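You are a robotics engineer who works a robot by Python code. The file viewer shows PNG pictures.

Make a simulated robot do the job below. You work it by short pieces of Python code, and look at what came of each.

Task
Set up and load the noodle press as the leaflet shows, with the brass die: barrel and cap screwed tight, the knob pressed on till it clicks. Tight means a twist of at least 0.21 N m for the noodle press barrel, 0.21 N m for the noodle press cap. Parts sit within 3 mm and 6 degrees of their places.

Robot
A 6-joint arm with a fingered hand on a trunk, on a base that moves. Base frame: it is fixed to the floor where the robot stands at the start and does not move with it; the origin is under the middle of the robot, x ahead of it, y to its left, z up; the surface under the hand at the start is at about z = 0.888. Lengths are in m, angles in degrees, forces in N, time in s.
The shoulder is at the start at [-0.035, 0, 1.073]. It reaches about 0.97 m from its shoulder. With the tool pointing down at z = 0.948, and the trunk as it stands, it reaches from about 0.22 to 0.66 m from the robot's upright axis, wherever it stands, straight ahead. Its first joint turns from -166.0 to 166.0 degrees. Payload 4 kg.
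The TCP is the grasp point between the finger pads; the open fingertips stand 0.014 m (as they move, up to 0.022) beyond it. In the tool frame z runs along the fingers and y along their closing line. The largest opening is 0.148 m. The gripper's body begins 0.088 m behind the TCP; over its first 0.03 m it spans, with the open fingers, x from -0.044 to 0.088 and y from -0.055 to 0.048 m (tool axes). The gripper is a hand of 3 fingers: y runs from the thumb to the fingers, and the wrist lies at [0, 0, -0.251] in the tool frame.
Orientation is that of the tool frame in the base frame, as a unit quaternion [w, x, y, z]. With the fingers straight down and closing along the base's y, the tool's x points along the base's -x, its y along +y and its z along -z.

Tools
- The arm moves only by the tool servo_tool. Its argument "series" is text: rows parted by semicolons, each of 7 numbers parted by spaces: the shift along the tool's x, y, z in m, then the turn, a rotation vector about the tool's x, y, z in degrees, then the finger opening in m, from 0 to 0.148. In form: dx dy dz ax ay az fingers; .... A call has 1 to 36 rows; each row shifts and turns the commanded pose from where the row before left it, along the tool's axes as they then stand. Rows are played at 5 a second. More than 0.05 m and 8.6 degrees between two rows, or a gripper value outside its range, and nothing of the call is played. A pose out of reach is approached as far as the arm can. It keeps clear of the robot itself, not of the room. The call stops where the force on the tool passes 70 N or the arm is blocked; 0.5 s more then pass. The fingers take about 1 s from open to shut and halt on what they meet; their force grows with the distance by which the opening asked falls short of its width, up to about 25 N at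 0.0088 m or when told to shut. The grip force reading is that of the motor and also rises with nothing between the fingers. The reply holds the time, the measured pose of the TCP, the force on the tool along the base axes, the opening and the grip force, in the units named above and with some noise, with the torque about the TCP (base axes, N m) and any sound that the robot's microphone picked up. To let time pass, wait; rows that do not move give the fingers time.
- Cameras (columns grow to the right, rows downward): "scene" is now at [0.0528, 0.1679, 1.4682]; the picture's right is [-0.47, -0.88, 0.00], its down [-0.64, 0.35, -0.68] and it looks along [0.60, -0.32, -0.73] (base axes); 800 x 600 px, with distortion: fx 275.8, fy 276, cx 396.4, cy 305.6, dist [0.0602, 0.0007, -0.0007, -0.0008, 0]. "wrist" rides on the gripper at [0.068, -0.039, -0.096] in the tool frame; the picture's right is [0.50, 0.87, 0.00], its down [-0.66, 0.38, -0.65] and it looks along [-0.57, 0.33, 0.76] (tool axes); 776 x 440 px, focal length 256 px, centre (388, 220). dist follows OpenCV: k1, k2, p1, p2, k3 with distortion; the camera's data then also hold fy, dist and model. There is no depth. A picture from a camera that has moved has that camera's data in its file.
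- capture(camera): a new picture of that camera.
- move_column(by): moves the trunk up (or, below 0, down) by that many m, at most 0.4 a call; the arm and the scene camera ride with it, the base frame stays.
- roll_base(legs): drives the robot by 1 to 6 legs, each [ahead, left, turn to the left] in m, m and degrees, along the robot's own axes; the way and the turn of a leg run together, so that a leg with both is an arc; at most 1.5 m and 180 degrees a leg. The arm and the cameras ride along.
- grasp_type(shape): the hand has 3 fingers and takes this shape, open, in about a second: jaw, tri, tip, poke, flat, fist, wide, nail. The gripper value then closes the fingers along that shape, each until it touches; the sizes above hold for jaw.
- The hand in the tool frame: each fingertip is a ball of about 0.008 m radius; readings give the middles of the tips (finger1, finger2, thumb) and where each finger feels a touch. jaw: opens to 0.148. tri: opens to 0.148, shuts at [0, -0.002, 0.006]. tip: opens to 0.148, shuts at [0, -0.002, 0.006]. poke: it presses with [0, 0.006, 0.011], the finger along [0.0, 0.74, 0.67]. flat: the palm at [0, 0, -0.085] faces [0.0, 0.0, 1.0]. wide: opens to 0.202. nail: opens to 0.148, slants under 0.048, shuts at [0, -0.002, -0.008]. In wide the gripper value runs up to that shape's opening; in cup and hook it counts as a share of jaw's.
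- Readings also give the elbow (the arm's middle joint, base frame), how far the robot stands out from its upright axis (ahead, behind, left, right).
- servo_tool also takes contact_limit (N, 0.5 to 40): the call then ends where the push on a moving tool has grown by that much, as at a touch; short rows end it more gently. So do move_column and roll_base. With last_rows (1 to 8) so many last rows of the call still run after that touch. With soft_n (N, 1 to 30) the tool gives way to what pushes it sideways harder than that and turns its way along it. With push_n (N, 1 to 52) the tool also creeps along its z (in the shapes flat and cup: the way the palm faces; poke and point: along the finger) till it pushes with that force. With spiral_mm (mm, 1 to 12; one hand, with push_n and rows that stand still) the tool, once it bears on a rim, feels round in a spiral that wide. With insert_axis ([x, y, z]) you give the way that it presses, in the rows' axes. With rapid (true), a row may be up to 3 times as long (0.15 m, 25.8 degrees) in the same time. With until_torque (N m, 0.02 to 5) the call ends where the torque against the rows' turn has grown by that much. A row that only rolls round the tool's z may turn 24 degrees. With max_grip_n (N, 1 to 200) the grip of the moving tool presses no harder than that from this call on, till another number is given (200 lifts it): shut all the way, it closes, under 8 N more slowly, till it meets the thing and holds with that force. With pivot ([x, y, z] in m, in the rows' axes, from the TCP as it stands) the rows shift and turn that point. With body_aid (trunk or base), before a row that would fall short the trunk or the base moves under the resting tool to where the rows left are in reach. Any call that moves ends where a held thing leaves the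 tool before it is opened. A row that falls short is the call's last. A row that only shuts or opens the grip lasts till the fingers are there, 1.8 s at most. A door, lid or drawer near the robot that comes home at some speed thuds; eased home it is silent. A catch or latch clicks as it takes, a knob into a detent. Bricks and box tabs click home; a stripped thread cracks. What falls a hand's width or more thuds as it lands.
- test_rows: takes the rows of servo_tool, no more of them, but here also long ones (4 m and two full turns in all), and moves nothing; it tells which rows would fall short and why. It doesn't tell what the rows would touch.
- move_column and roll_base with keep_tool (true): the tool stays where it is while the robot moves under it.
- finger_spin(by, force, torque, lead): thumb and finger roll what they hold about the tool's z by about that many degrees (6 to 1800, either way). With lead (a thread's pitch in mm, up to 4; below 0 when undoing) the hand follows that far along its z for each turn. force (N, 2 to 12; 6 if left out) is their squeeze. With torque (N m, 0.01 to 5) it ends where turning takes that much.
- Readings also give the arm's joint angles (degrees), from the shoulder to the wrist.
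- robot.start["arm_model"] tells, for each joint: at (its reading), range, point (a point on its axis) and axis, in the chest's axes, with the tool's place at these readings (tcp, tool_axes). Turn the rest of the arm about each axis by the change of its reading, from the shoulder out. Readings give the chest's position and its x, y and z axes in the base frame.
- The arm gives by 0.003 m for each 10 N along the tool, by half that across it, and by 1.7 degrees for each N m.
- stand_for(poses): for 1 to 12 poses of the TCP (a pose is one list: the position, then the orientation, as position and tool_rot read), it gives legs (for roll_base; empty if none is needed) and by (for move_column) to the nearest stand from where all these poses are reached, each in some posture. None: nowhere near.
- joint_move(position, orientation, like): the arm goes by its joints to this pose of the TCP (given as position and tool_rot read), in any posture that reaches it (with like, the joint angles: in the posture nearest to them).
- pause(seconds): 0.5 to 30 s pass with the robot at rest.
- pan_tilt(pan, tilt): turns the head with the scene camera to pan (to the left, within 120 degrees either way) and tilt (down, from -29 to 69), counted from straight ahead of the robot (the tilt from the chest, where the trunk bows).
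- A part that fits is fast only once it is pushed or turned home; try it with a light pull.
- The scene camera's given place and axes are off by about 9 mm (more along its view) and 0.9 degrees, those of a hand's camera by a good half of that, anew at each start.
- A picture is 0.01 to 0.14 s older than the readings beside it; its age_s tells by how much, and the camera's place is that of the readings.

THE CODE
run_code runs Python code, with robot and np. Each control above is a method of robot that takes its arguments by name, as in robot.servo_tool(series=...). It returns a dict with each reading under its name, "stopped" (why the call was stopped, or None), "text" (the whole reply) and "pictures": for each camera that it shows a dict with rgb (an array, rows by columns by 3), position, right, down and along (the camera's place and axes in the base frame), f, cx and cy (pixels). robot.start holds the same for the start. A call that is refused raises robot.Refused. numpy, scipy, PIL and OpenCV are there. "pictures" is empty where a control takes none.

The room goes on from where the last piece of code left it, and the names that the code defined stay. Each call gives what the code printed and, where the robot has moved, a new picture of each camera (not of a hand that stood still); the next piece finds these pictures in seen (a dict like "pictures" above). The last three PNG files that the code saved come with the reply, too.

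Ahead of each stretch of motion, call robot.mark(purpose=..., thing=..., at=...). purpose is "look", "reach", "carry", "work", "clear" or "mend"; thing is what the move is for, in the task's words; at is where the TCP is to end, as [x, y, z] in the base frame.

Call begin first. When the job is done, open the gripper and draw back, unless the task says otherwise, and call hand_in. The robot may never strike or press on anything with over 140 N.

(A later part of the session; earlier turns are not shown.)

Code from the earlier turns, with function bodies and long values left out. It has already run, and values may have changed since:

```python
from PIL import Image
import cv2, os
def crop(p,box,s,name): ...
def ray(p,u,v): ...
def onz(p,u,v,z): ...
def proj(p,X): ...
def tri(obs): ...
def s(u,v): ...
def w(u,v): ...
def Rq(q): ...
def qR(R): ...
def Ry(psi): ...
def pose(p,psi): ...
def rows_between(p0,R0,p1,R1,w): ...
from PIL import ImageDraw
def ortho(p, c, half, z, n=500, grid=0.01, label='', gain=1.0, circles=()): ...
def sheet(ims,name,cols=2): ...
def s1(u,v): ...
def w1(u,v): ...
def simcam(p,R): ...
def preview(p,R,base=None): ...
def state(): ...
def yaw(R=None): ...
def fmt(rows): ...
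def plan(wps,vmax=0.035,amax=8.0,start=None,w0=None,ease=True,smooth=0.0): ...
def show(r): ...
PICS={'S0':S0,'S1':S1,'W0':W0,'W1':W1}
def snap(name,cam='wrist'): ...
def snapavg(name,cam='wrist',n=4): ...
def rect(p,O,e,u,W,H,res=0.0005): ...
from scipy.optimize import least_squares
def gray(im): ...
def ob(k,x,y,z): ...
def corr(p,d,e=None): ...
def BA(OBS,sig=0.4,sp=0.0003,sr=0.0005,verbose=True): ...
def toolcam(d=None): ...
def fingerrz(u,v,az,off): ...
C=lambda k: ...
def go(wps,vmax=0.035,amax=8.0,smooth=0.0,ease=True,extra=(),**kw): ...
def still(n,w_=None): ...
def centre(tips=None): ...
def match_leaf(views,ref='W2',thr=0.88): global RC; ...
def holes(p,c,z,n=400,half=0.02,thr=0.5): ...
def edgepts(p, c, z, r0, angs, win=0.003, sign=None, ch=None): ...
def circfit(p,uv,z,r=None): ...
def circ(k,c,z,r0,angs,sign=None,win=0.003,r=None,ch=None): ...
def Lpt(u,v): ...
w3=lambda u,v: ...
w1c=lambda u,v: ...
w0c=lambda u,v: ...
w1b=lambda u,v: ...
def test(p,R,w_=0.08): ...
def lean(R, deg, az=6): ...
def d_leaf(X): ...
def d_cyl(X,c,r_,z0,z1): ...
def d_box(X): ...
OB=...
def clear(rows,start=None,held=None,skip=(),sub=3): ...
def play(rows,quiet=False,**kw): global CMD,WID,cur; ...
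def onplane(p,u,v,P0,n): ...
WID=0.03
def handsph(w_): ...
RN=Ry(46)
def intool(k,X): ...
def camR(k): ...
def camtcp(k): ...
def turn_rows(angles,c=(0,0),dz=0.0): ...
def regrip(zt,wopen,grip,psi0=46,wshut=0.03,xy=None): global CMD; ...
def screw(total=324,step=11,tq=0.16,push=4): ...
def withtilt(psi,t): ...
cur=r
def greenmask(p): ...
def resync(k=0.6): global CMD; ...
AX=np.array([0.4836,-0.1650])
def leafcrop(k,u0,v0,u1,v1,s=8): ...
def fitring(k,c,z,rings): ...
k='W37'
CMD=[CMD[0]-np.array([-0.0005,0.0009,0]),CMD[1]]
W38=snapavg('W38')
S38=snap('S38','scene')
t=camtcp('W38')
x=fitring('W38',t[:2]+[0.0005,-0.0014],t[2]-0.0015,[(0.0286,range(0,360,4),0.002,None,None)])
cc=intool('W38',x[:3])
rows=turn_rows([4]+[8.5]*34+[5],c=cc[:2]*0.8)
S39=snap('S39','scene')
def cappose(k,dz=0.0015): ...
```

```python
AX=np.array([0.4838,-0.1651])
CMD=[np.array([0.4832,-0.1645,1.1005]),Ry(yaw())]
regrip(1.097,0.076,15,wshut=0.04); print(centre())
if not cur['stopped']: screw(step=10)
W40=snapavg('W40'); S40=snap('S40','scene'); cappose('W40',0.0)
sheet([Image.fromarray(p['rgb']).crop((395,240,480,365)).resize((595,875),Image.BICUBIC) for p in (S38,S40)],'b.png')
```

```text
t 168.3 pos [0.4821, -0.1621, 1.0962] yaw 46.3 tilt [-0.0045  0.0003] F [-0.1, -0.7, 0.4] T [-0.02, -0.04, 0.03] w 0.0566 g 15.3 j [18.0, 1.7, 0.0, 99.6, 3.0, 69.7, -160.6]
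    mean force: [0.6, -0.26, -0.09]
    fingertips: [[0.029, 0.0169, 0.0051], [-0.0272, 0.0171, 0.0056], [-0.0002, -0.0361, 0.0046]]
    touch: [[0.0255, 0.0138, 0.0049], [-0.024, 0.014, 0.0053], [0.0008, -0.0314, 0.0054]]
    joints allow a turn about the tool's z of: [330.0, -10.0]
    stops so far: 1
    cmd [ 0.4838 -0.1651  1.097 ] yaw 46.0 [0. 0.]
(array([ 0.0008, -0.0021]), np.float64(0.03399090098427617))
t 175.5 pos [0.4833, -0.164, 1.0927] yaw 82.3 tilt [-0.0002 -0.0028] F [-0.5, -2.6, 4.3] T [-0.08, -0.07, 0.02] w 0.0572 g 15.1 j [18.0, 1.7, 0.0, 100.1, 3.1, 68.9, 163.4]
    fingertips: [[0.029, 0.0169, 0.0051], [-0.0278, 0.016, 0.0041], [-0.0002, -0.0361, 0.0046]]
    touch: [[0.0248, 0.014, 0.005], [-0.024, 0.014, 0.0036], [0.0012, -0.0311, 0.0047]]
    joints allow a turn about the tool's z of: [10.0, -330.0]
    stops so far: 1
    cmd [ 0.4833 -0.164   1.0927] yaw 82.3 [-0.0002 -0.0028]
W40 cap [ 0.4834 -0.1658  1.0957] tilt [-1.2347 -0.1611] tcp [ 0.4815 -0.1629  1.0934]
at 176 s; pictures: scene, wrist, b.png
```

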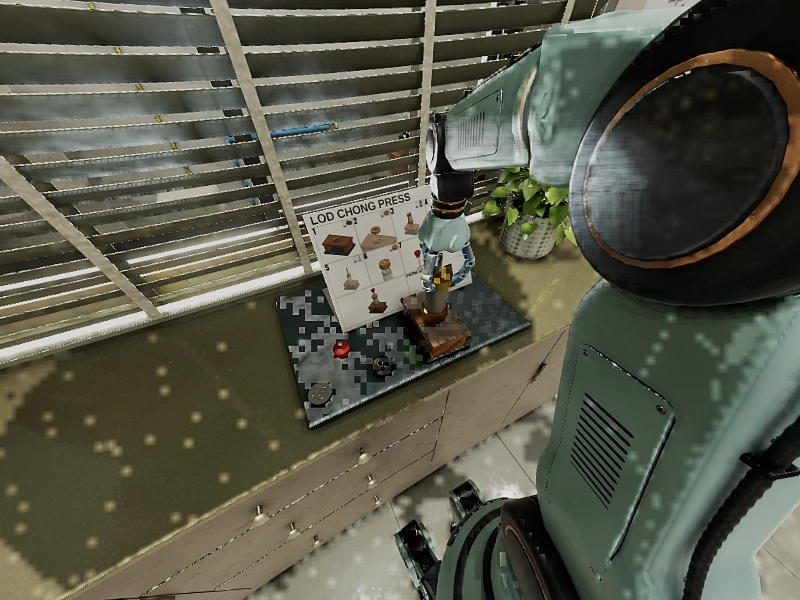

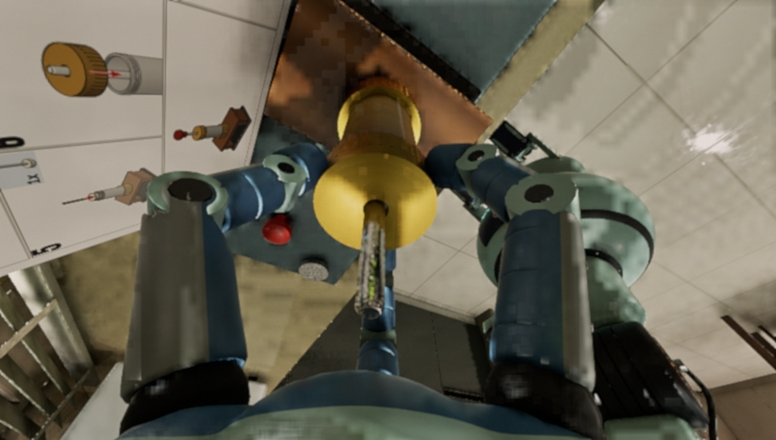

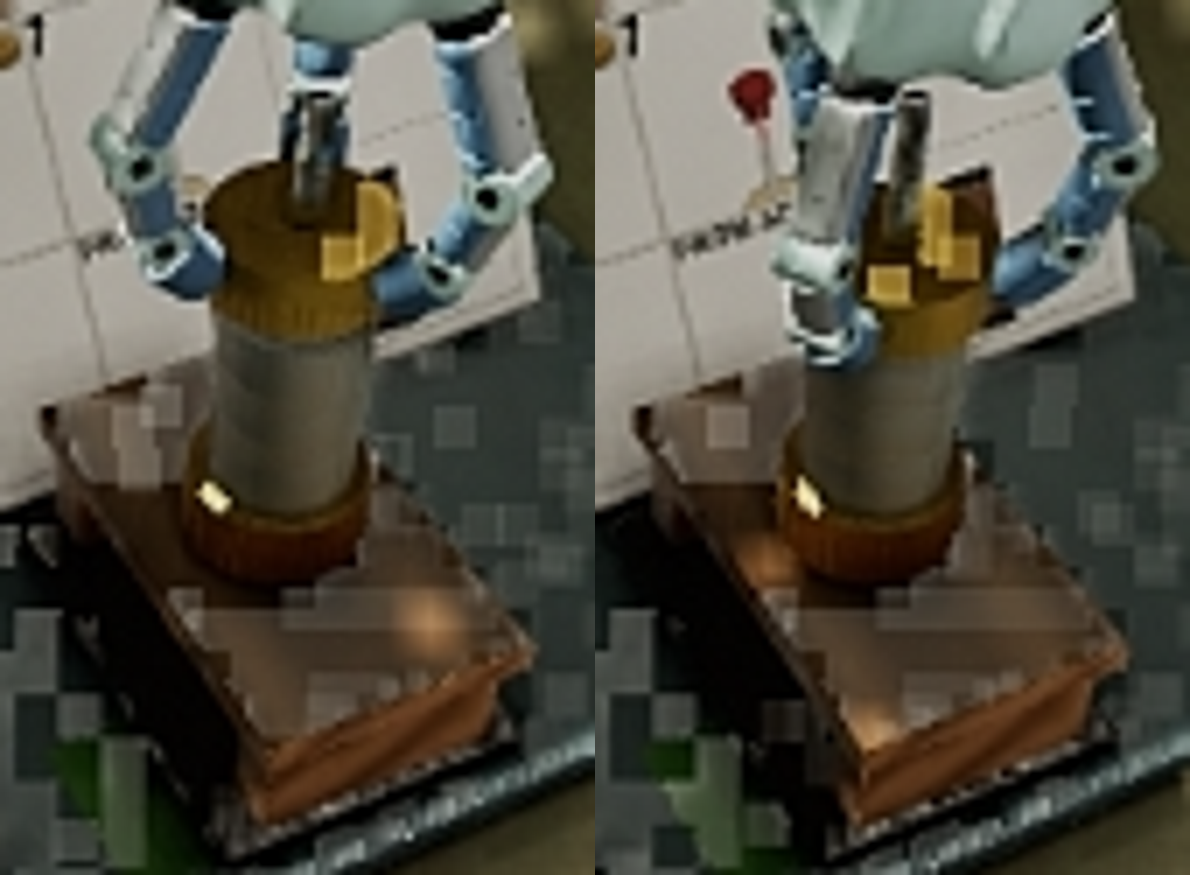

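```python
CMD=[np.array([0.4825,-0.1630,1.091]),withtilt(yaw(),(-0.002,-0.001))]
regrip(1.0945,0.076,15,wshut=0.04); print(centre())
if not cur['stopped']: screw(step=10)
W41=snapavg('W41'); S41=snap('S41','scene'); cappose('W41',-0.002)
```

```text
t 181.6 pos [0.4829, -0.1665, 1.0943] yaw 46.1 tilt [-0.0008  0.0018] F [0.2, 0.0, 0.3] T [0.04, 0.0, 0.0] w 0.0545 g 14.4 j [18.3, 1.9, 0.0, 99.7, 3.3, 69.3, -160.6]
    mean force: [0.09, 0.4, -0.02]
    fingertips: [[0.0294, 0.016, 0.0057], [-0.0295, 0.0166, 0.0058], [0.0004, -0.0335, 0.0043]]
    touch: [[0.0237, 0.0136, 0.005], [-0.0264, 0.0147, 0.0045], [0.0001, -0.0292, 0.0052]]
    joints allow a turn about the tool's z of: [330.0, -10.0]
    stops so far: 1
    cmd [ 0.4838 -0.1651  1.0945] yaw 46.0 [ 0. -0.]
(array([-0.0002,  0.0001]), np.float64(0.033610862685770716))
t 188.8 pos [0.4838, -0.1645, 1.0912] yaw 81.8 tilt [0.0015 0.0013] F [1.0, 0.0, 2.8] T [-0.01, 0.03, 0.08] w 0.0548 g 15.2 j [18.3, 2.0, 0.0, 100.1, 3.4, 68.6, 163.3]
    fingertips: [[0.0294, 0.016, 0.0057], [-0.0295, 0.0166, 0.0058], [0.0004, -0.0335, 0.0043]]
    touch: [[0.0243, 0.014, 0.0051], [-0.0257, 0.0151, 0.0056], [-0.0006, -0.029, 0.005]]
    joints allow a turn about the tool's z of: [10.0, -330.0]
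    stops so far: 1
    cmd [ 0.4838 -0.1645  1.0912] yaw 81.8 [0.0015 0.0013]
W41 cap [ 0.484  -0.1671  1.0933] tilt [-0.0858 -0.3815] tcp [ 0.4831 -0.1655  1.0908]
at 189 s; pictures: scene, wrist
```

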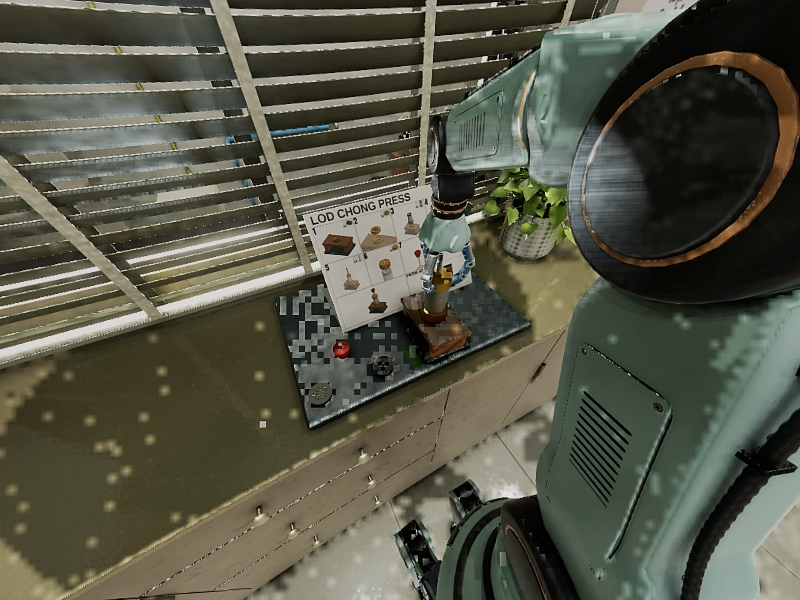

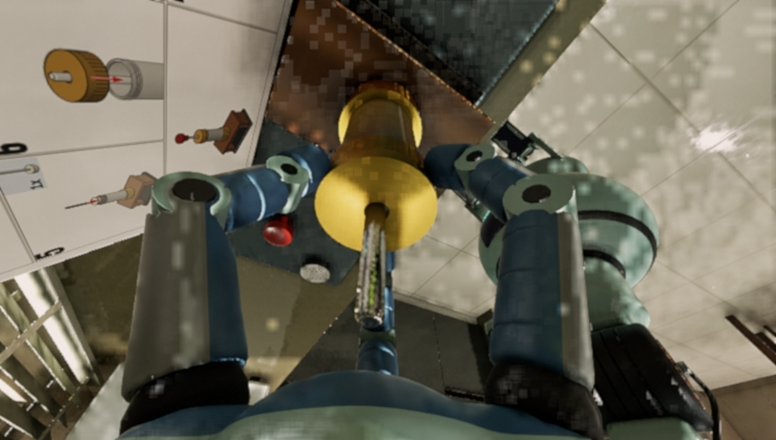

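```python
CMD=[np.array([0.4836,-0.1652,1.0895]),Ry(yaw())]
regrip(1.092,0.076,15,wshut=0.04); print(centre())
if not cur['stopped']: screw(step=10)
W42=snapavg('W42'); S42=snap('S42','scene'); cappose('W42',-0.002)
sheet([Image.fromarray(p['rgb']).crop((395,240,480,365)).resize((595,875),Image.BICUBIC) for p in (S38,S42)],'b.png')
```

```text
t 195.5 pos [0.4833, -0.1653, 1.0923] yaw 46.1 tilt [-0.0016  0.0037] F [-0.6, 1.4, -0.5] T [-0.02, 0.04, -0.01] w 0.0548 g 15.3 j [18.3, 2.1, 0.0, 99.9, 3.5, 69.0, -160.9]
    mean force: [-0.21, 0.58, 0.14]
    fingertips: [[0.0283, 0.0168, 0.0051], [-0.0307, 0.0168, 0.0057], [0.0004, -0.0335, 0.0043]]
    touch: [[0.0246, 0.0133, 0.005], [-0.026, 0.0144, 0.0052], [-0.0004, -0.0296, 0.005]]
    joints allow a turn about the tool's z of: [330.0, -10.0]
    stops so far: 1
    cmd [ 0.4838 -0.1651  1.092 ] yaw 46.0 [0. 0.]
(array([-0.0012,  0.0003]), np.float64(0.03381302555362101))
t 199.6 pos [0.4841, -0.1636, 1.0895] yaw -108.1 tilt [-0.0028  0.0004] F [1.1, 3.2, 0.6] T [-0.05, 0.03, -0.06] w 0.0551 g 15.0 j [18.1, 2.3, 0.0, 100.0, 3.3, 68.7, -6.4]
    fingertips: [[0.027, 0.017, 0.0046], [-0.0312, 0.015, 0.0053], [0.0004, -0.0345, 0.005]]
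    touch: [[0.0224, 0.015, 0.0035], [-0.0272, 0.0119, 0.0048], [-0.0002, -0.0297, 0.0049]]
    joints allow a turn about the tool's z of: [180.0, -160.0]
    stops so far: 1
    stopped in row 18: the torque grew by the amount asked; the commanded pose is now the measured one
    cmd [ 0.4841 -0.1636  1.0895] yaw -108.1 [-0.0028  0.0004]
W42 cap [ 0.4836 -0.163   1.093 ] tilt [0.5125 0.0697] tcp [ 0.4844 -0.1645  1.0906]
at 200 s; pictures: scene, wrist, b.png
```

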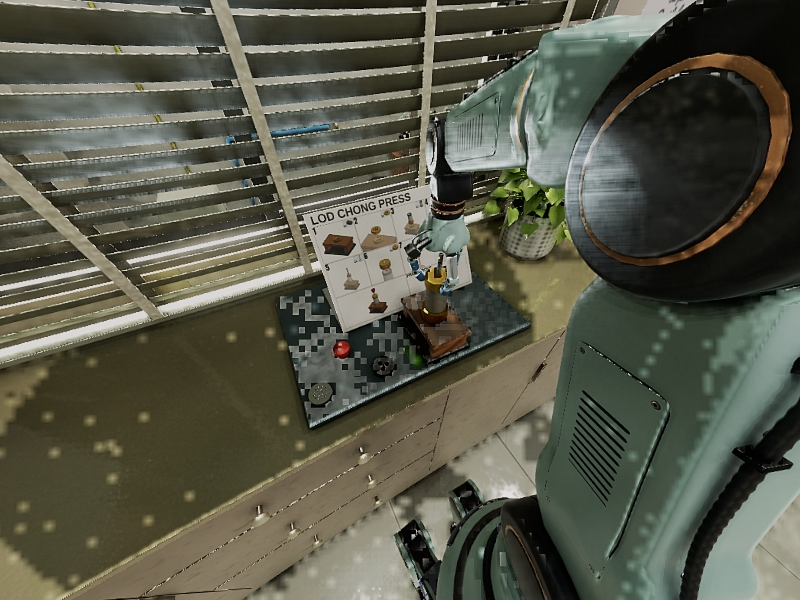

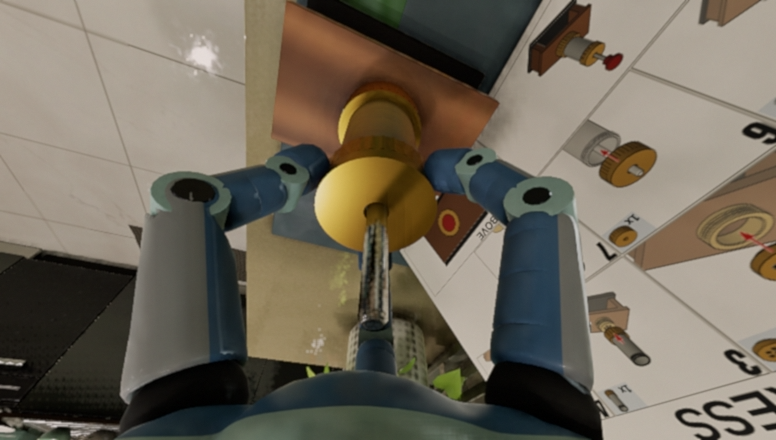

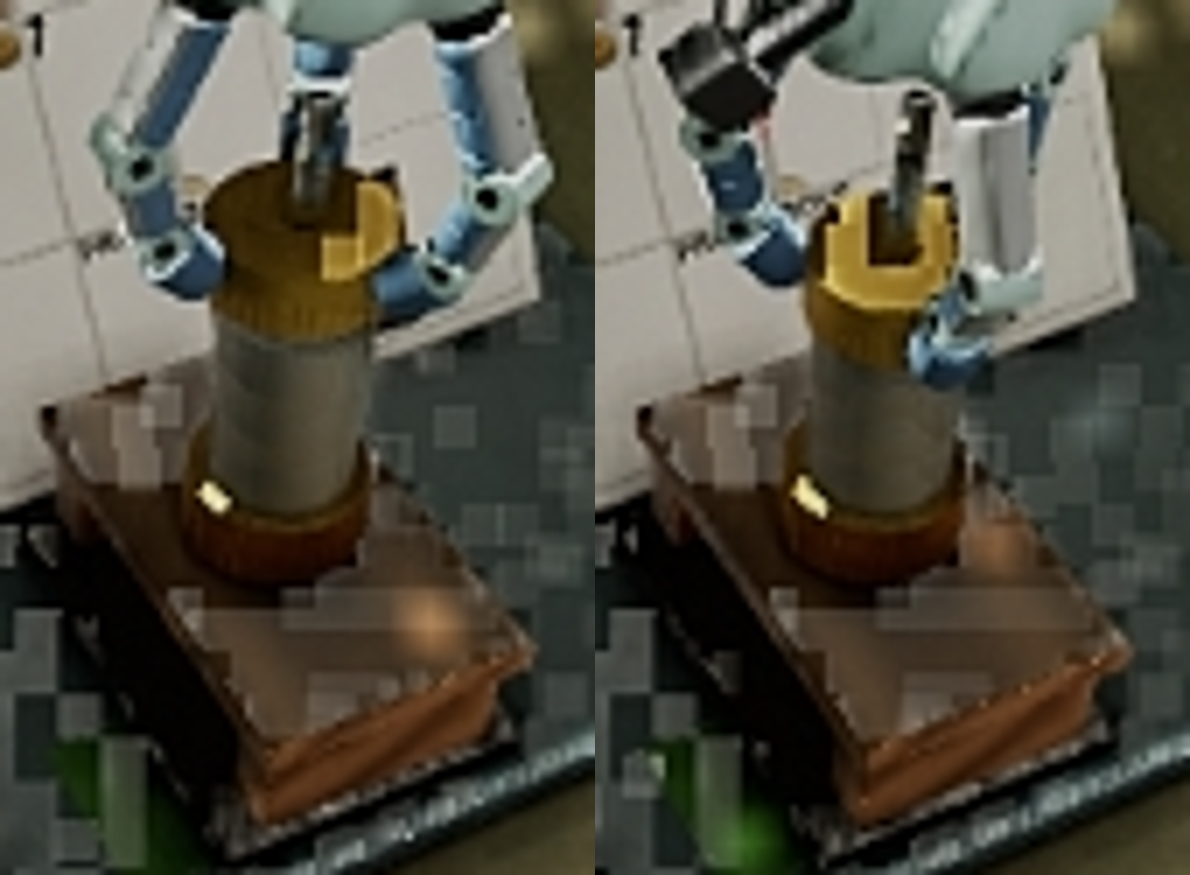

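```python
play([[0,0,0,0,0,1.5,WID] for a in range(30)],until_torque=0.36,max_grip_n=22)
r=robot.pause(seconds=0.5); cur=r; show(r)
W43=snapavg('W43'); S43=snap('S43','scene'); cappose('W43',-0.002)
sheet([Image.fromarray(p['rgb']).crop((395,240,480,365)).resize((595,875),Image.BICUBIC) for p in (S42,S43)],'b.png')
```

```text
t 202.2 pos [0.4837, -0.1643, 1.0906] yaw -116.1 tilt [-0.0055  0.0013] F [0.0, 0.3, -0.4] T [0.01, -0.05, 0.31] w 0.0547 g 22.2 j [18.1, 2.5, 0.0, 99.8, 3.2, 69.0, 1.7]
    fingertips: [[0.0292, 0.0157, 0.0044], [-0.0291, 0.0173, 0.0045], [0.0004, -0.0337, 0.0049]]
    touch: [[0.0242, 0.0129, 0.005], [-0.0252, 0.0143, 0.0053], [-0.0008, -0.0299, 0.0054]]
    joints allow a turn about the tool's z of: [170.0, -170.0]
    stops so far: 1
    stopped in row 7: the torque grew by the amount asked; the commanded pose is now the measured one
    cmd [ 0.4837 -0.1643  1.0906] yaw -116.1 [-0.0055  0.0013]
t 202.7 pos [0.4837, -0.1643, 1.0906] yaw -116.1 tilt [-0.0055  0.0013] F [-0.1, 0.3, 0.4] T [-0.02, -0.02, 0.32] w 0.0547 g 22.2 j [18.1, 2.5, 0.0, 99.8, 3.2, 68.9, 1.7]
    mean force: [0.16, 0.03, -0.03]
    fingertips: [[0.0286, 0.0146, 0.0048], [-0.0291, 0.0173, 0.0045], [0.0004, -0.0337, 0.0049]]
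    touch: [[0.0254, 0.0134, 0.0053], [-0.0249, 0.0142, 0.0052], [-0.0002, -0.03, 0.0041]]
    stops so far: 1
W43 cap [ 0.4843 -0.1641  1.0915] tilt [0.7641 0.341 ] tcp [ 0.4847 -0.1666  1.0892]
at 203 s; pictures: scene, wrist, b.png
```

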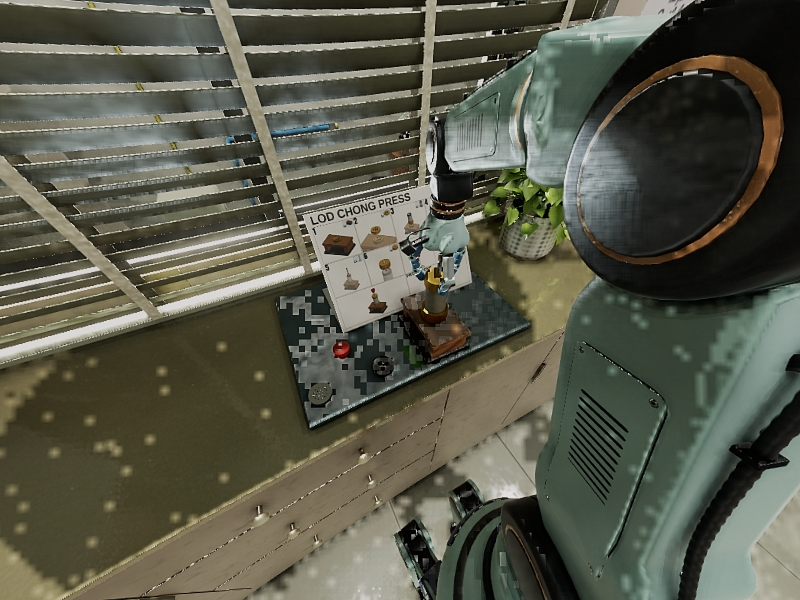

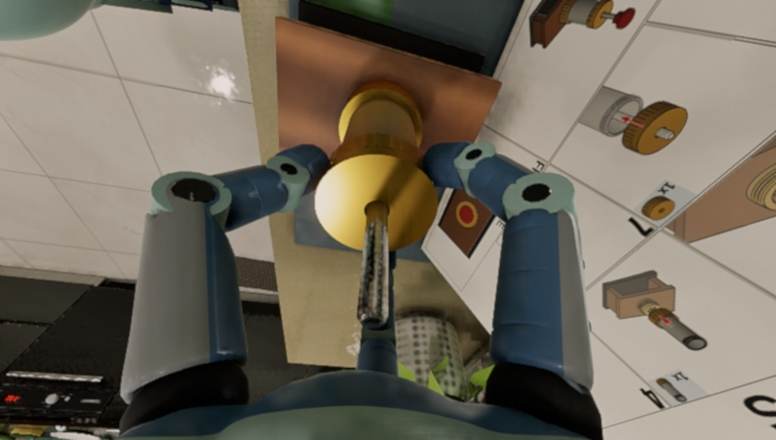

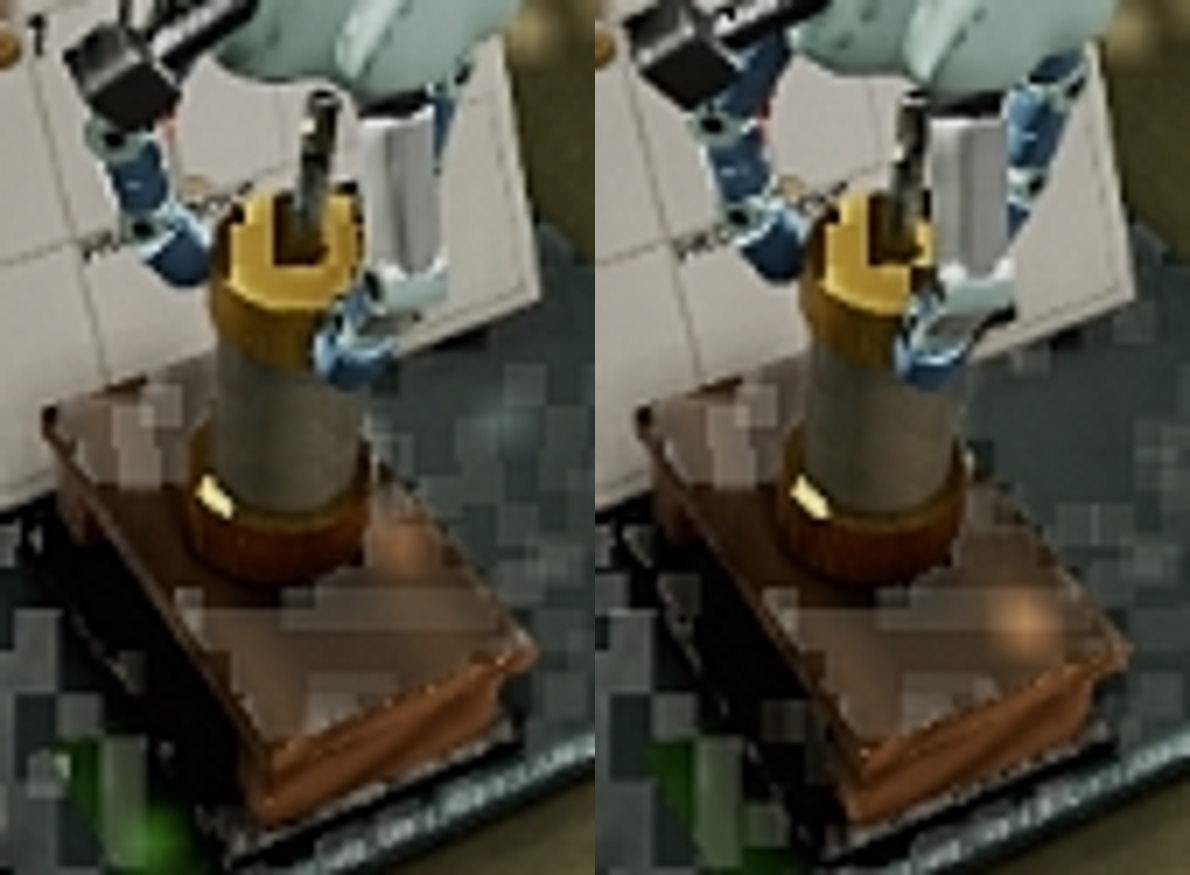

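```python
KN=np.array([0.556,0.060])
def redm(p):
    a=p['rgb'].astype(int); return (a[...,0]>1.8*a[...,1]+8)&(a[...,0]>1.8*a[...,2]+8)
def knobmodel(p,x):
    cx,cy,R1,zb,zr,zt=x; th=np.linspace(0,2*np.pi,60); P_=[]
    for r_,z in [(R1,zb),(R1,zr)]+[(R1*np.cos(a),zr+(zt-zr)*np.sin(a)) for a in np.radians([20,40,60,80])]:
        P_.append(np.stack([cx+r_*np.cos(th),cy+r_*np.sin(th),0*th+z],1))
    return cv2.convexHull(proj(p,np.vstack(P_)).astype(np.float32))[:,0]
views=['W2','W3','W4','W5','W34','W35','W40']
ims=[]
for k in views+['W23']:
    u,v=proj(C(k),[*KN,0.922])[0]; w_=85 if k in('W4','W5','W35','W34') else 45
    im=Image.fromarray((255*(PICS[k]['rgb']/255.)**0.75).astype(np.uint8)).crop((int(u)-w_,int(v)-w_,int(u)+w_,int(v)+w_)).resize((380,380),Image.BICUBIC)
    d=ImageDraw.Draw(im); h=(knobmodel(C(k),(*KN,0.0195,0.917,0.926,0.93))-[int(u)-w_,int(v)-w_])*190/w_
    d.line([tuple(q) for q in h]+[tuple(h[0])],fill=(0,255,255)); d.text((4,4),k); ims.append(im)
sheet(ims,'a.png',4)
```

```text
at 203 s; pictures: a.png
```

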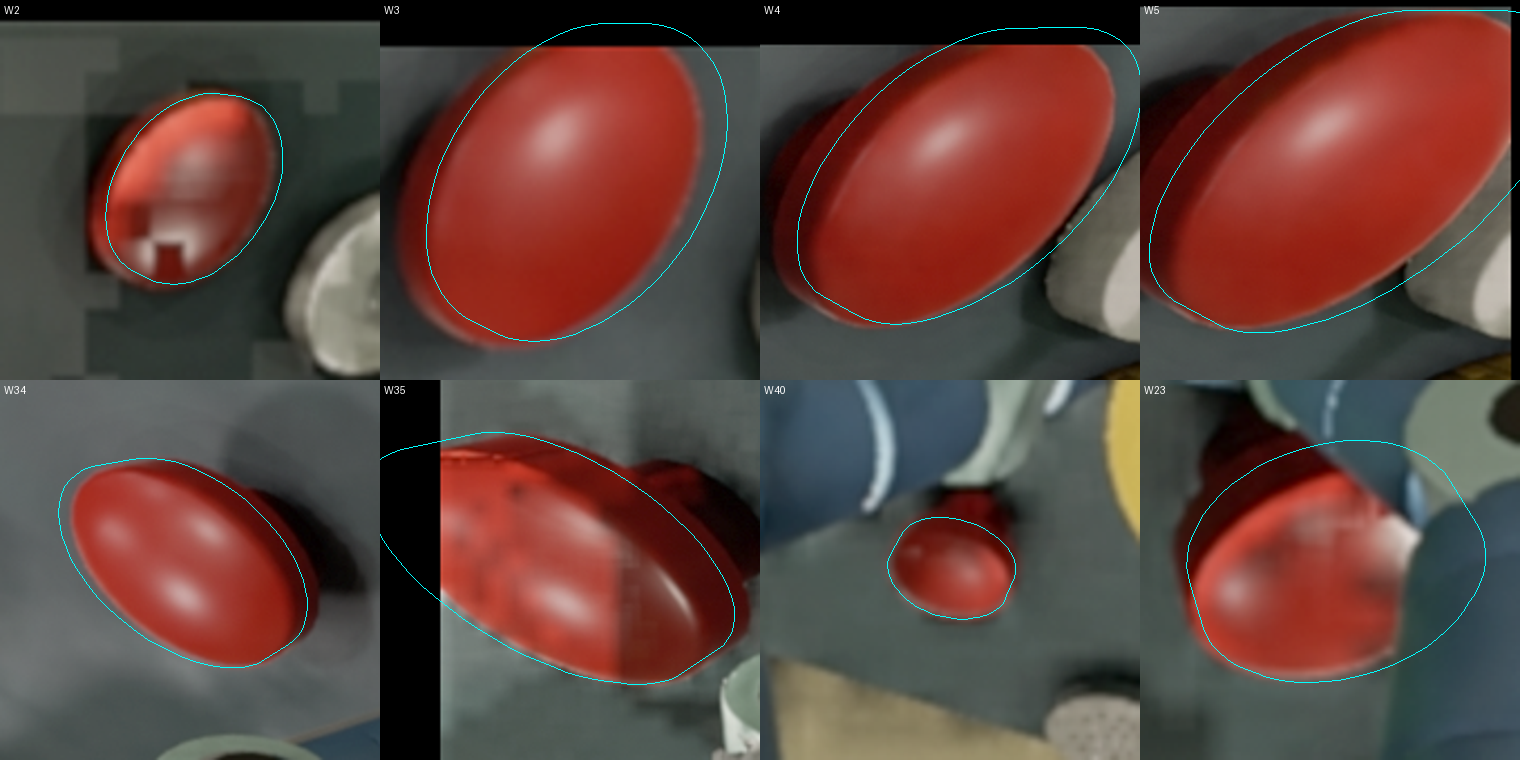

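```python
data=[]
for k in ['W2','W3','W4','W5','W34','W35']:
    p=C(k); a=PICS[k]['rgb'].astype(np.float32); g=cv2.resize((a[...,0]-0.5*(a[...,1]+a[...,2]))/(a.sum(2)+20),None,fx=4,fy=4,interpolation=cv2.INTER_CUBIC)
    m=(g>0.22).astype(np.uint8); cs,_=cv2.findContours(m,cv2.RETR_EXTERNAL,cv2.CHAIN_APPROX_NONE); uv=proj(p,[*KN,0.922])[0]*4
    cs=[c_ for c_ in cs if cv2.pointPolygonTest(c_,(float(uv[0]),float(uv[1])),False)>0]
    q=(cs[0][:,0]+0.5)/4; q=q[(q[:,0]>2)&(q[:,0]<774)&(q[:,1]>2)]; q=q[::max(1,len(q)//80)]; data.append((p,q))
def f(x):
    out=[]
    for j,(p,q) in enumerate(data):
        h=knobmodel(p,x[:6]).astype(np.float32); sh=x[6+2*j:8+2*j]
        out+=[cv2.pointPolygonTest(h,(float(a+sh[0]),float(b+sh[1])),True)/0.5 for a,b in q]; out+=list(sh/0.5)
    return np.array(out)
s_=least_squares(f,np.r_[*KN,0.0195,0.915,0.924,0.928,np.zeros(2*len(data))],loss='cauchy',diff_step=None,x_scale=np.r_[np.ones(6)*0.001,np.ones(2*len(data))],jac=lambda x:np.stack([(f(x+e)-f(x-e))/(2*e.sum()) for e in np.diag(np.r_[np.ones(6)*1e-4,np.ones(2*len(data))*0.1])],1))
KX=s_.x[:6]; print(KX,s_.x[6:].round(1),np.median(abs(s_.fun)))
```

```text
[0.5569 0.059  0.0197 0.9109 0.9233 0.9271] [ 0.4  0.5  2.7  0.2 -0.  -0.2 -1.   2.9  1.4  1.4  4.7  0.1] 0.8523418589528797
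at 203 s; pictures: none, as the robot has not moved
```

```python
KN=KX[:2].copy(); RK=Ry(-116); HW=0
OB['knob']=(KN,0.02,0.9,0.927); OB['pcap']=(AX,0.0286,1.07,1.092)
CMD=[np.array([0.484,-0.165,1.090]),withtilt(-116.1,(-0.0045,0.001))]
robot.mark(purpose="clear",thing="cap",at=[0.4838,-0.165,1.18])
play([[0,0,0,0,0,0,0.062],[0,0,0,0,0,0,0.074]]+plan([((*AX,1.18),RK,0.066)],0.035,start=tuple(CMD),w0=0.076))
W44=snapavg('W44')
xc=fitring('W44',AX,1.092,[(0.0286,[a for a in range(0,360,4)],0.0025,None,None)]); print(xc,np.degrees(xc[3:]))
robot.mark(purpose="reach",thing="knob",at=[0.557,0.059,0.923])
rows=plan([((0.50,-0.075,1.175),RK,0.064),((0.548,0.055,1.05),RK,0.06),((*KN,1.0),RK,0.06),((*KN,0.96),RK,0.06)],0.04,start=tuple(CMD),smooth=0.8); clear(rows)
play(rows+still(1,0.06))
W45=snapavg('W45')
print(circ('W45',KN,0.9233,0.0197,list(range(-86-100,-86+100,5)),None,0.003))
sheet([ortho(C('W44'),AX,0.02,1.146,n=500,circles=[(*AX,0.005)]),ortho(C('W45'),KN,0.03,0.9233,n=500,circles=[(*KN,0.0197)],gain=1.3)],'a.png')
```

```text
t 205.9 pos [0.485, -0.1651, 1.1785] yaw -116.8 tilt [-0.0038  0.0024] F [-0.3, 0.4, 0.1] T [0.02, 0.01, 0.0] w 0.0669 g 0.1 j [18.8, 0.5, 0.0, 87.5, 3.1, 83.1, 2.4]
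    fingertips: [[0.0359, 0.0203, 0.0056], [-0.0347, 0.0211, 0.0065], [0.0007, -0.0409, 0.0053]]
    joints allow a turn about the tool's z of: [170.0, -170.0]
    stops so far: 1
    cmd [ 0.4838 -0.1651  1.18  ] yaw -116.0 [-0.  0.]
[ 0.4823 -0.163   1.094   0.043   0.0128] [2.4631 0.732 ]
prod 17 mm (row 1, [-0.04  0.02  0.  ]); knob 23 mm (row 11, [-0.03  0.02  0.  ])
t 208.9 pos [0.5605, 0.0608, 0.9558] yaw -116.8 tilt [-0.0038  0.0024] F [-0.2, 0.6, 0.5] T [-0.04, 0.01, 0.0] w 0.0601 g 0.2 j [-13.3, 17.0, 0.0, 101.5, -2.6, 52.3, 36.0]
    fingertips: [[0.0329, 0.0191, 0.0062], [-0.0335, 0.0191, 0.0062], [-0.0001, -0.0394, 0.0058]]
    joints allow a turn about the tool's z of: [130.0, -200.0]
    stops so far: 1
    cmd [0.5569 0.059  0.96  ] yaw -116.0 [-0.  0.]
(array([0.5556, 0.0574, 0.0198]), np.float64(0.15), 40)
at 209 s; pictures: scene, wrist, a.png
```

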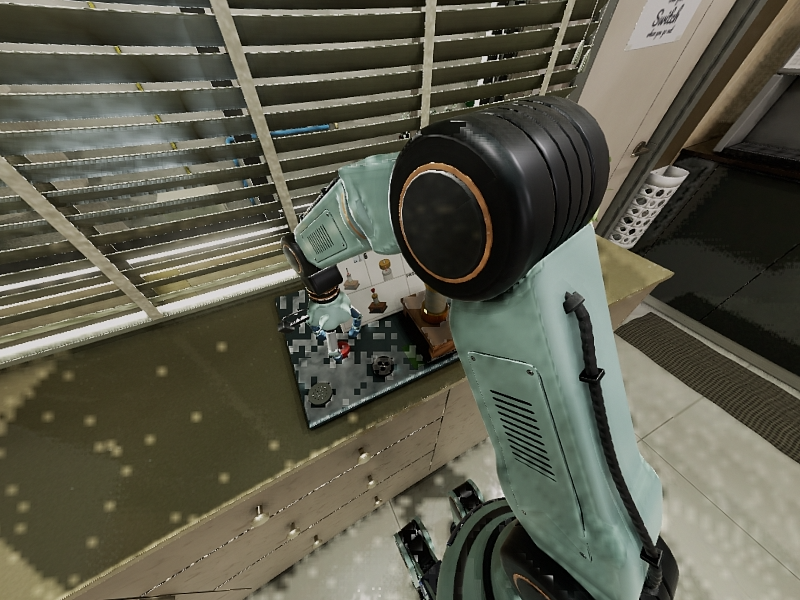

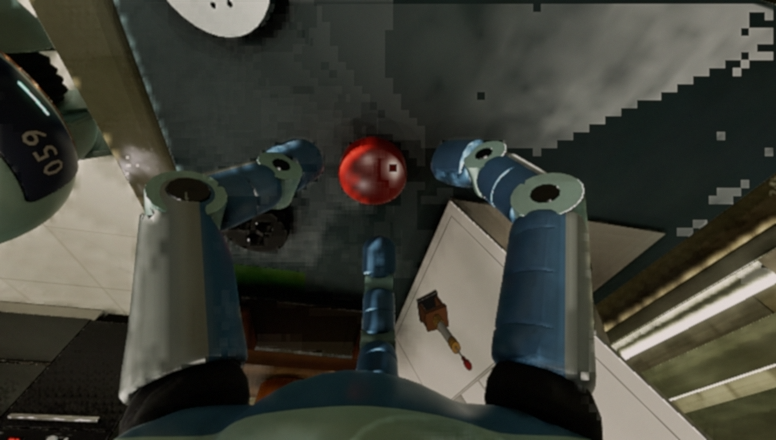

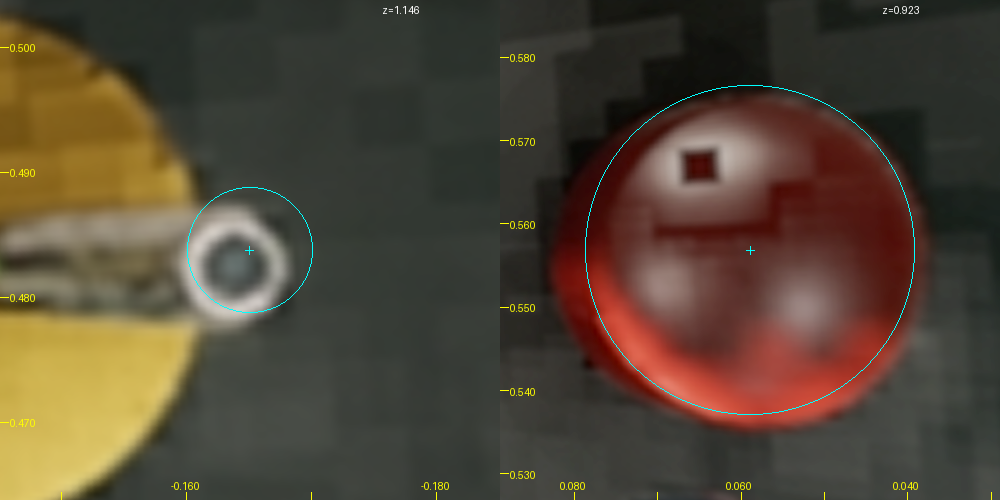

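```python
print(camtcp('W44'),camtcp('W45'))
resync(0.75); KN=np.array([0.5562,0.0580])
go([((*KN,0.943),RK,0.06),((*KN,0.9235),RK,0.058)],vmax=0.012,extra=still(1,0.058))
W46=snapavg('W46'); t=camtcp('W46'); print(t)
a=circ('W46',KN,0.9233,0.0197,list(range(-86-100,-86+100,5)),None,0.003); print(a)
sheet([ortho(C('W46'),KN,0.03,0.9233,n=500,circles=[(*t[:2],0.0197)],gain=1.3)],'a.png',1)
```

```text
[ 0.4826 -0.1651  1.1779] [0.5593 0.0599 0.9575]
t 210.2 pos [0.5568, 0.0561, 0.9258] yaw -116.2 tilt [-0.0055  0.0013] F [-0.7, -0.4, 0.9] T [0.01, 0.0, -0.02] w 0.0576 g 0.0 j [-12.7, 19.1, 0.0, 104.1, -2.7, 47.6, 35.2]
    fingertips: [[0.0319, 0.0196, 0.0058], [-0.0316, 0.0189, 0.0061], [0.0, -0.0369, 0.0059]]
    joints allow a turn about the tool's z of: [130.0, -200.0]
    stops so far: 1
    cmd [0.5562 0.058  0.9235] yaw -116.0 [ 0. -0.]
[0.5548 0.0568 0.9267]
(array([0.5552, 0.0578, 0.0197]), np.float64(0.18), 40)
at 210 s; pictures: scene, wrist, a.png
```

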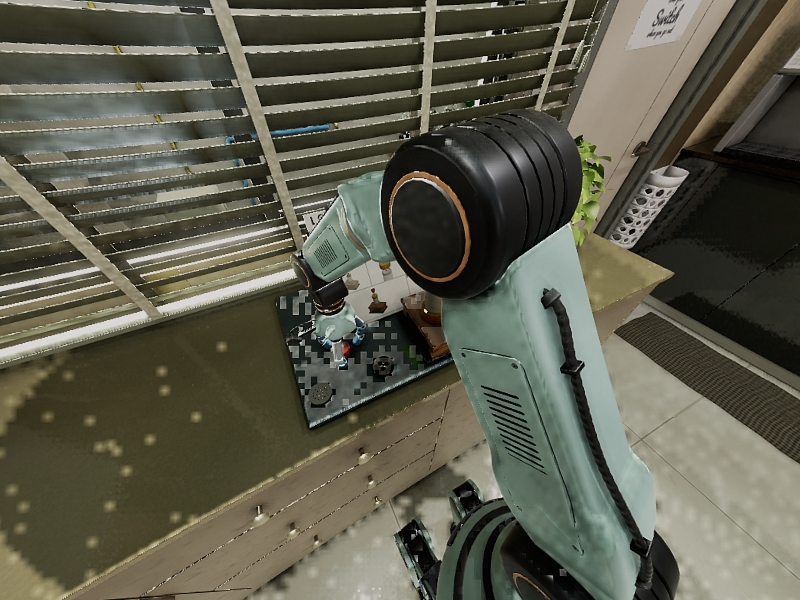

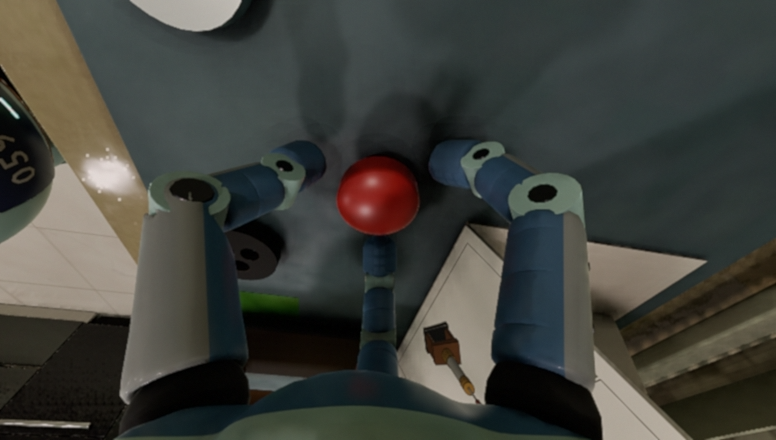

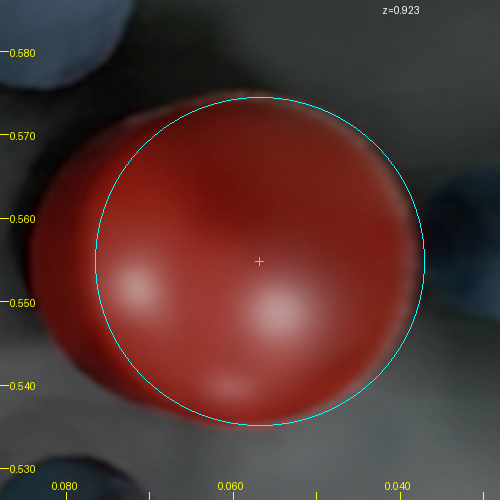

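```python
d=CMD[1].inv().apply([0.0002,0.0008,-0.0028])
play([[*d,0,0,0,0.054],[0,0,0,0,0,0,0.046],[0,0,0,0,0,0,0.039],[0,0,0,0,0,0,0.025],[0,0,0,0,0,0,0.025]],max_grip_n=25); print(centre())
W47=snapavg('W47'); t=camtcp('W47'); print(t); ZG=0.5*(t[2]+cur['position'][2])
print(circ('W47',KN,0.9233,0.0197,list(range(-86-100,-86+100,5)),None,0.003))
if 0.034<cur['width']<0.043 and cur['gripper_force']>15:
    OB.pop('knob'); HW=0.039
    CMD=[np.array([0.5556,0.0575,ZG]),CMD[1]]
    held=np.array([[0,0,0.012,0.012],[0,0,0.0,0.02]])
    robot.mark(purpose="carry",thing="knob",at=[0.4836,-0.165,1.17])
    p0=CMD[0]; AX=np.array([0.4836,-0.165])
    rows=plan([((p0[0],p0[1],0.97),RK,0.025),((0.53,0.02,1.13),RK,0.025),((0.50,-0.09,1.205),RK,0.025),((*AX,1.205),RK,0.025),((*AX,1.185),RK,0.025)],0.035,start=tuple(CMD),smooth=0.7); clear(rows,held=held)
    play(rows+still(2)); print(centre())
    W48=snapavg('W48'); S48=snap('S48','scene')
    sheet([Image.fromarray((255*(p['rgb']/255.)**0.8).astype(np.uint8)).crop((300,50,460,270)).resize((640,880),Image.BICUBIC) for p in (W47,W48)],'a.png')
    crop(S48,(400,200,490,330),8,'b.png')
```

```text
t 212.0 pos [0.5574, 0.057, 0.9212] yaw -116.2 tilt [-0.0055  0.0013] F [0.4, -0.1, 0.1] T [-0.02, 0.03, 0.04] w 0.033 g 23.5 j [-12.8, 19.5, 0.0, 104.3, -2.7, 47.0, 35.2]
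    mean force: [0.01, 0.23, 0.04]
    fingertips: [[0.014, 0.0083, 0.0016], [-0.0136, 0.0077, 0.0024], [-0.0001, -0.0185, 0.0035]]
    touch: [[0.0096, 0.006, 0.0024], [-0.0088, 0.0063, 0.0019], [0.0, -0.014, 0.0012]]
    joints allow a turn about the tool's z of: [130.0, -200.0]
    stops so far: 1
    cmd [0.5564 0.0588 0.9207] yaw -116.0 [ 0. -0.]
(array([ 0.0004, -0.0017]), np.float64(0.016848550380209628))
[0.5572 0.0562 0.9209]
(array([0.5562, 0.0549, 0.0183]), np.float64(0.55), 40)
at 212 s; pictures: scene, wrist
```

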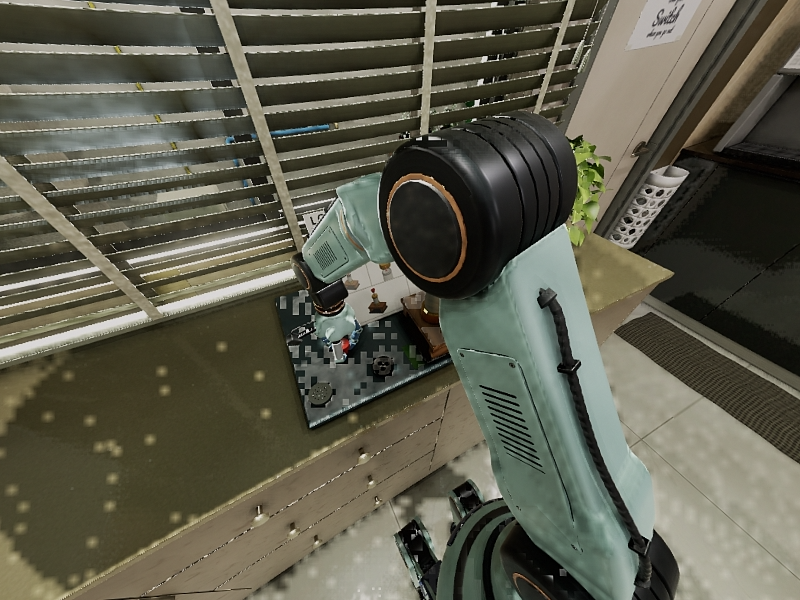

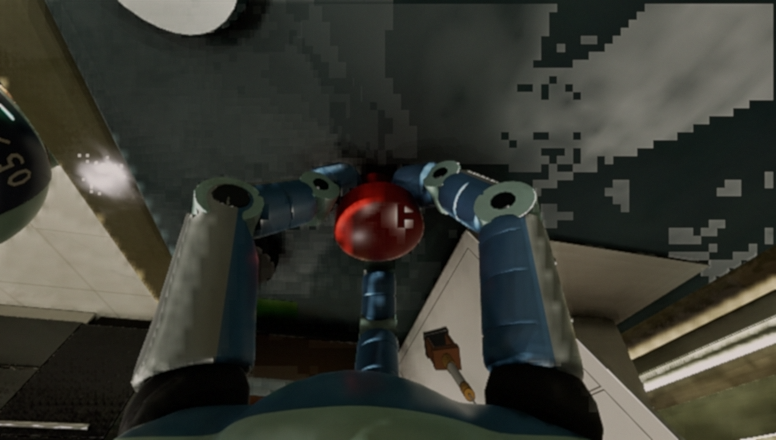

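```python
sheet([Image.fromarray((255*(p['rgb']/255.)**0.6).astype(np.uint8)).crop((300,130,460,290)).resize((720,720),Image.BICUBIC) for p in (W46,W47)],'a.png')
S47=snap('S47','scene'); crop(S47,(300,300,380,380),10,'b.png')
def contour(k,uv,thr=0.2):
    a=PICS[k]['rgb'].astype(np.float32); g=cv2.resize((a[...,0]-0.5*(a[...,1]+a[...,2]))/(a.sum(2)+20),None,fx=4,fy=4,interpolation=cv2.INTER_CUBIC)
    m=(g>thr).astype(np.uint8); m=cv2.morphologyEx(m,cv2.MORPH_CLOSE,np.ones((9,9),np.uint8)); cs,_=cv2.findContours(m,cv2.RETR_EXTERNAL,cv2.CHAIN_APPROX_NONE)
    c_=max([c_ for c_ in cs if cv2.pointPolygonTest(c_,(float(uv[0]*4),float(uv[1]*4)),True)>-60],key=cv2.contourArea)
    q=(c_[:,0]+0.5)/4; return q[::max(1,len(q)//120)]
for k,uv in (('W45',(372,172)),('W46',(378,195)),('W47',(379,221))):
    q=contour(k,uv); print(k,q.min(0),q.max(0))
```

```text
W45 [337.375 135.125] [407.625 205.125]
W46 [336.625 154.625] [420.125 236.375]
W47 [333.625 171.125] [422.875 260.125]
at 212 s; pictures: a.png, b.png
```

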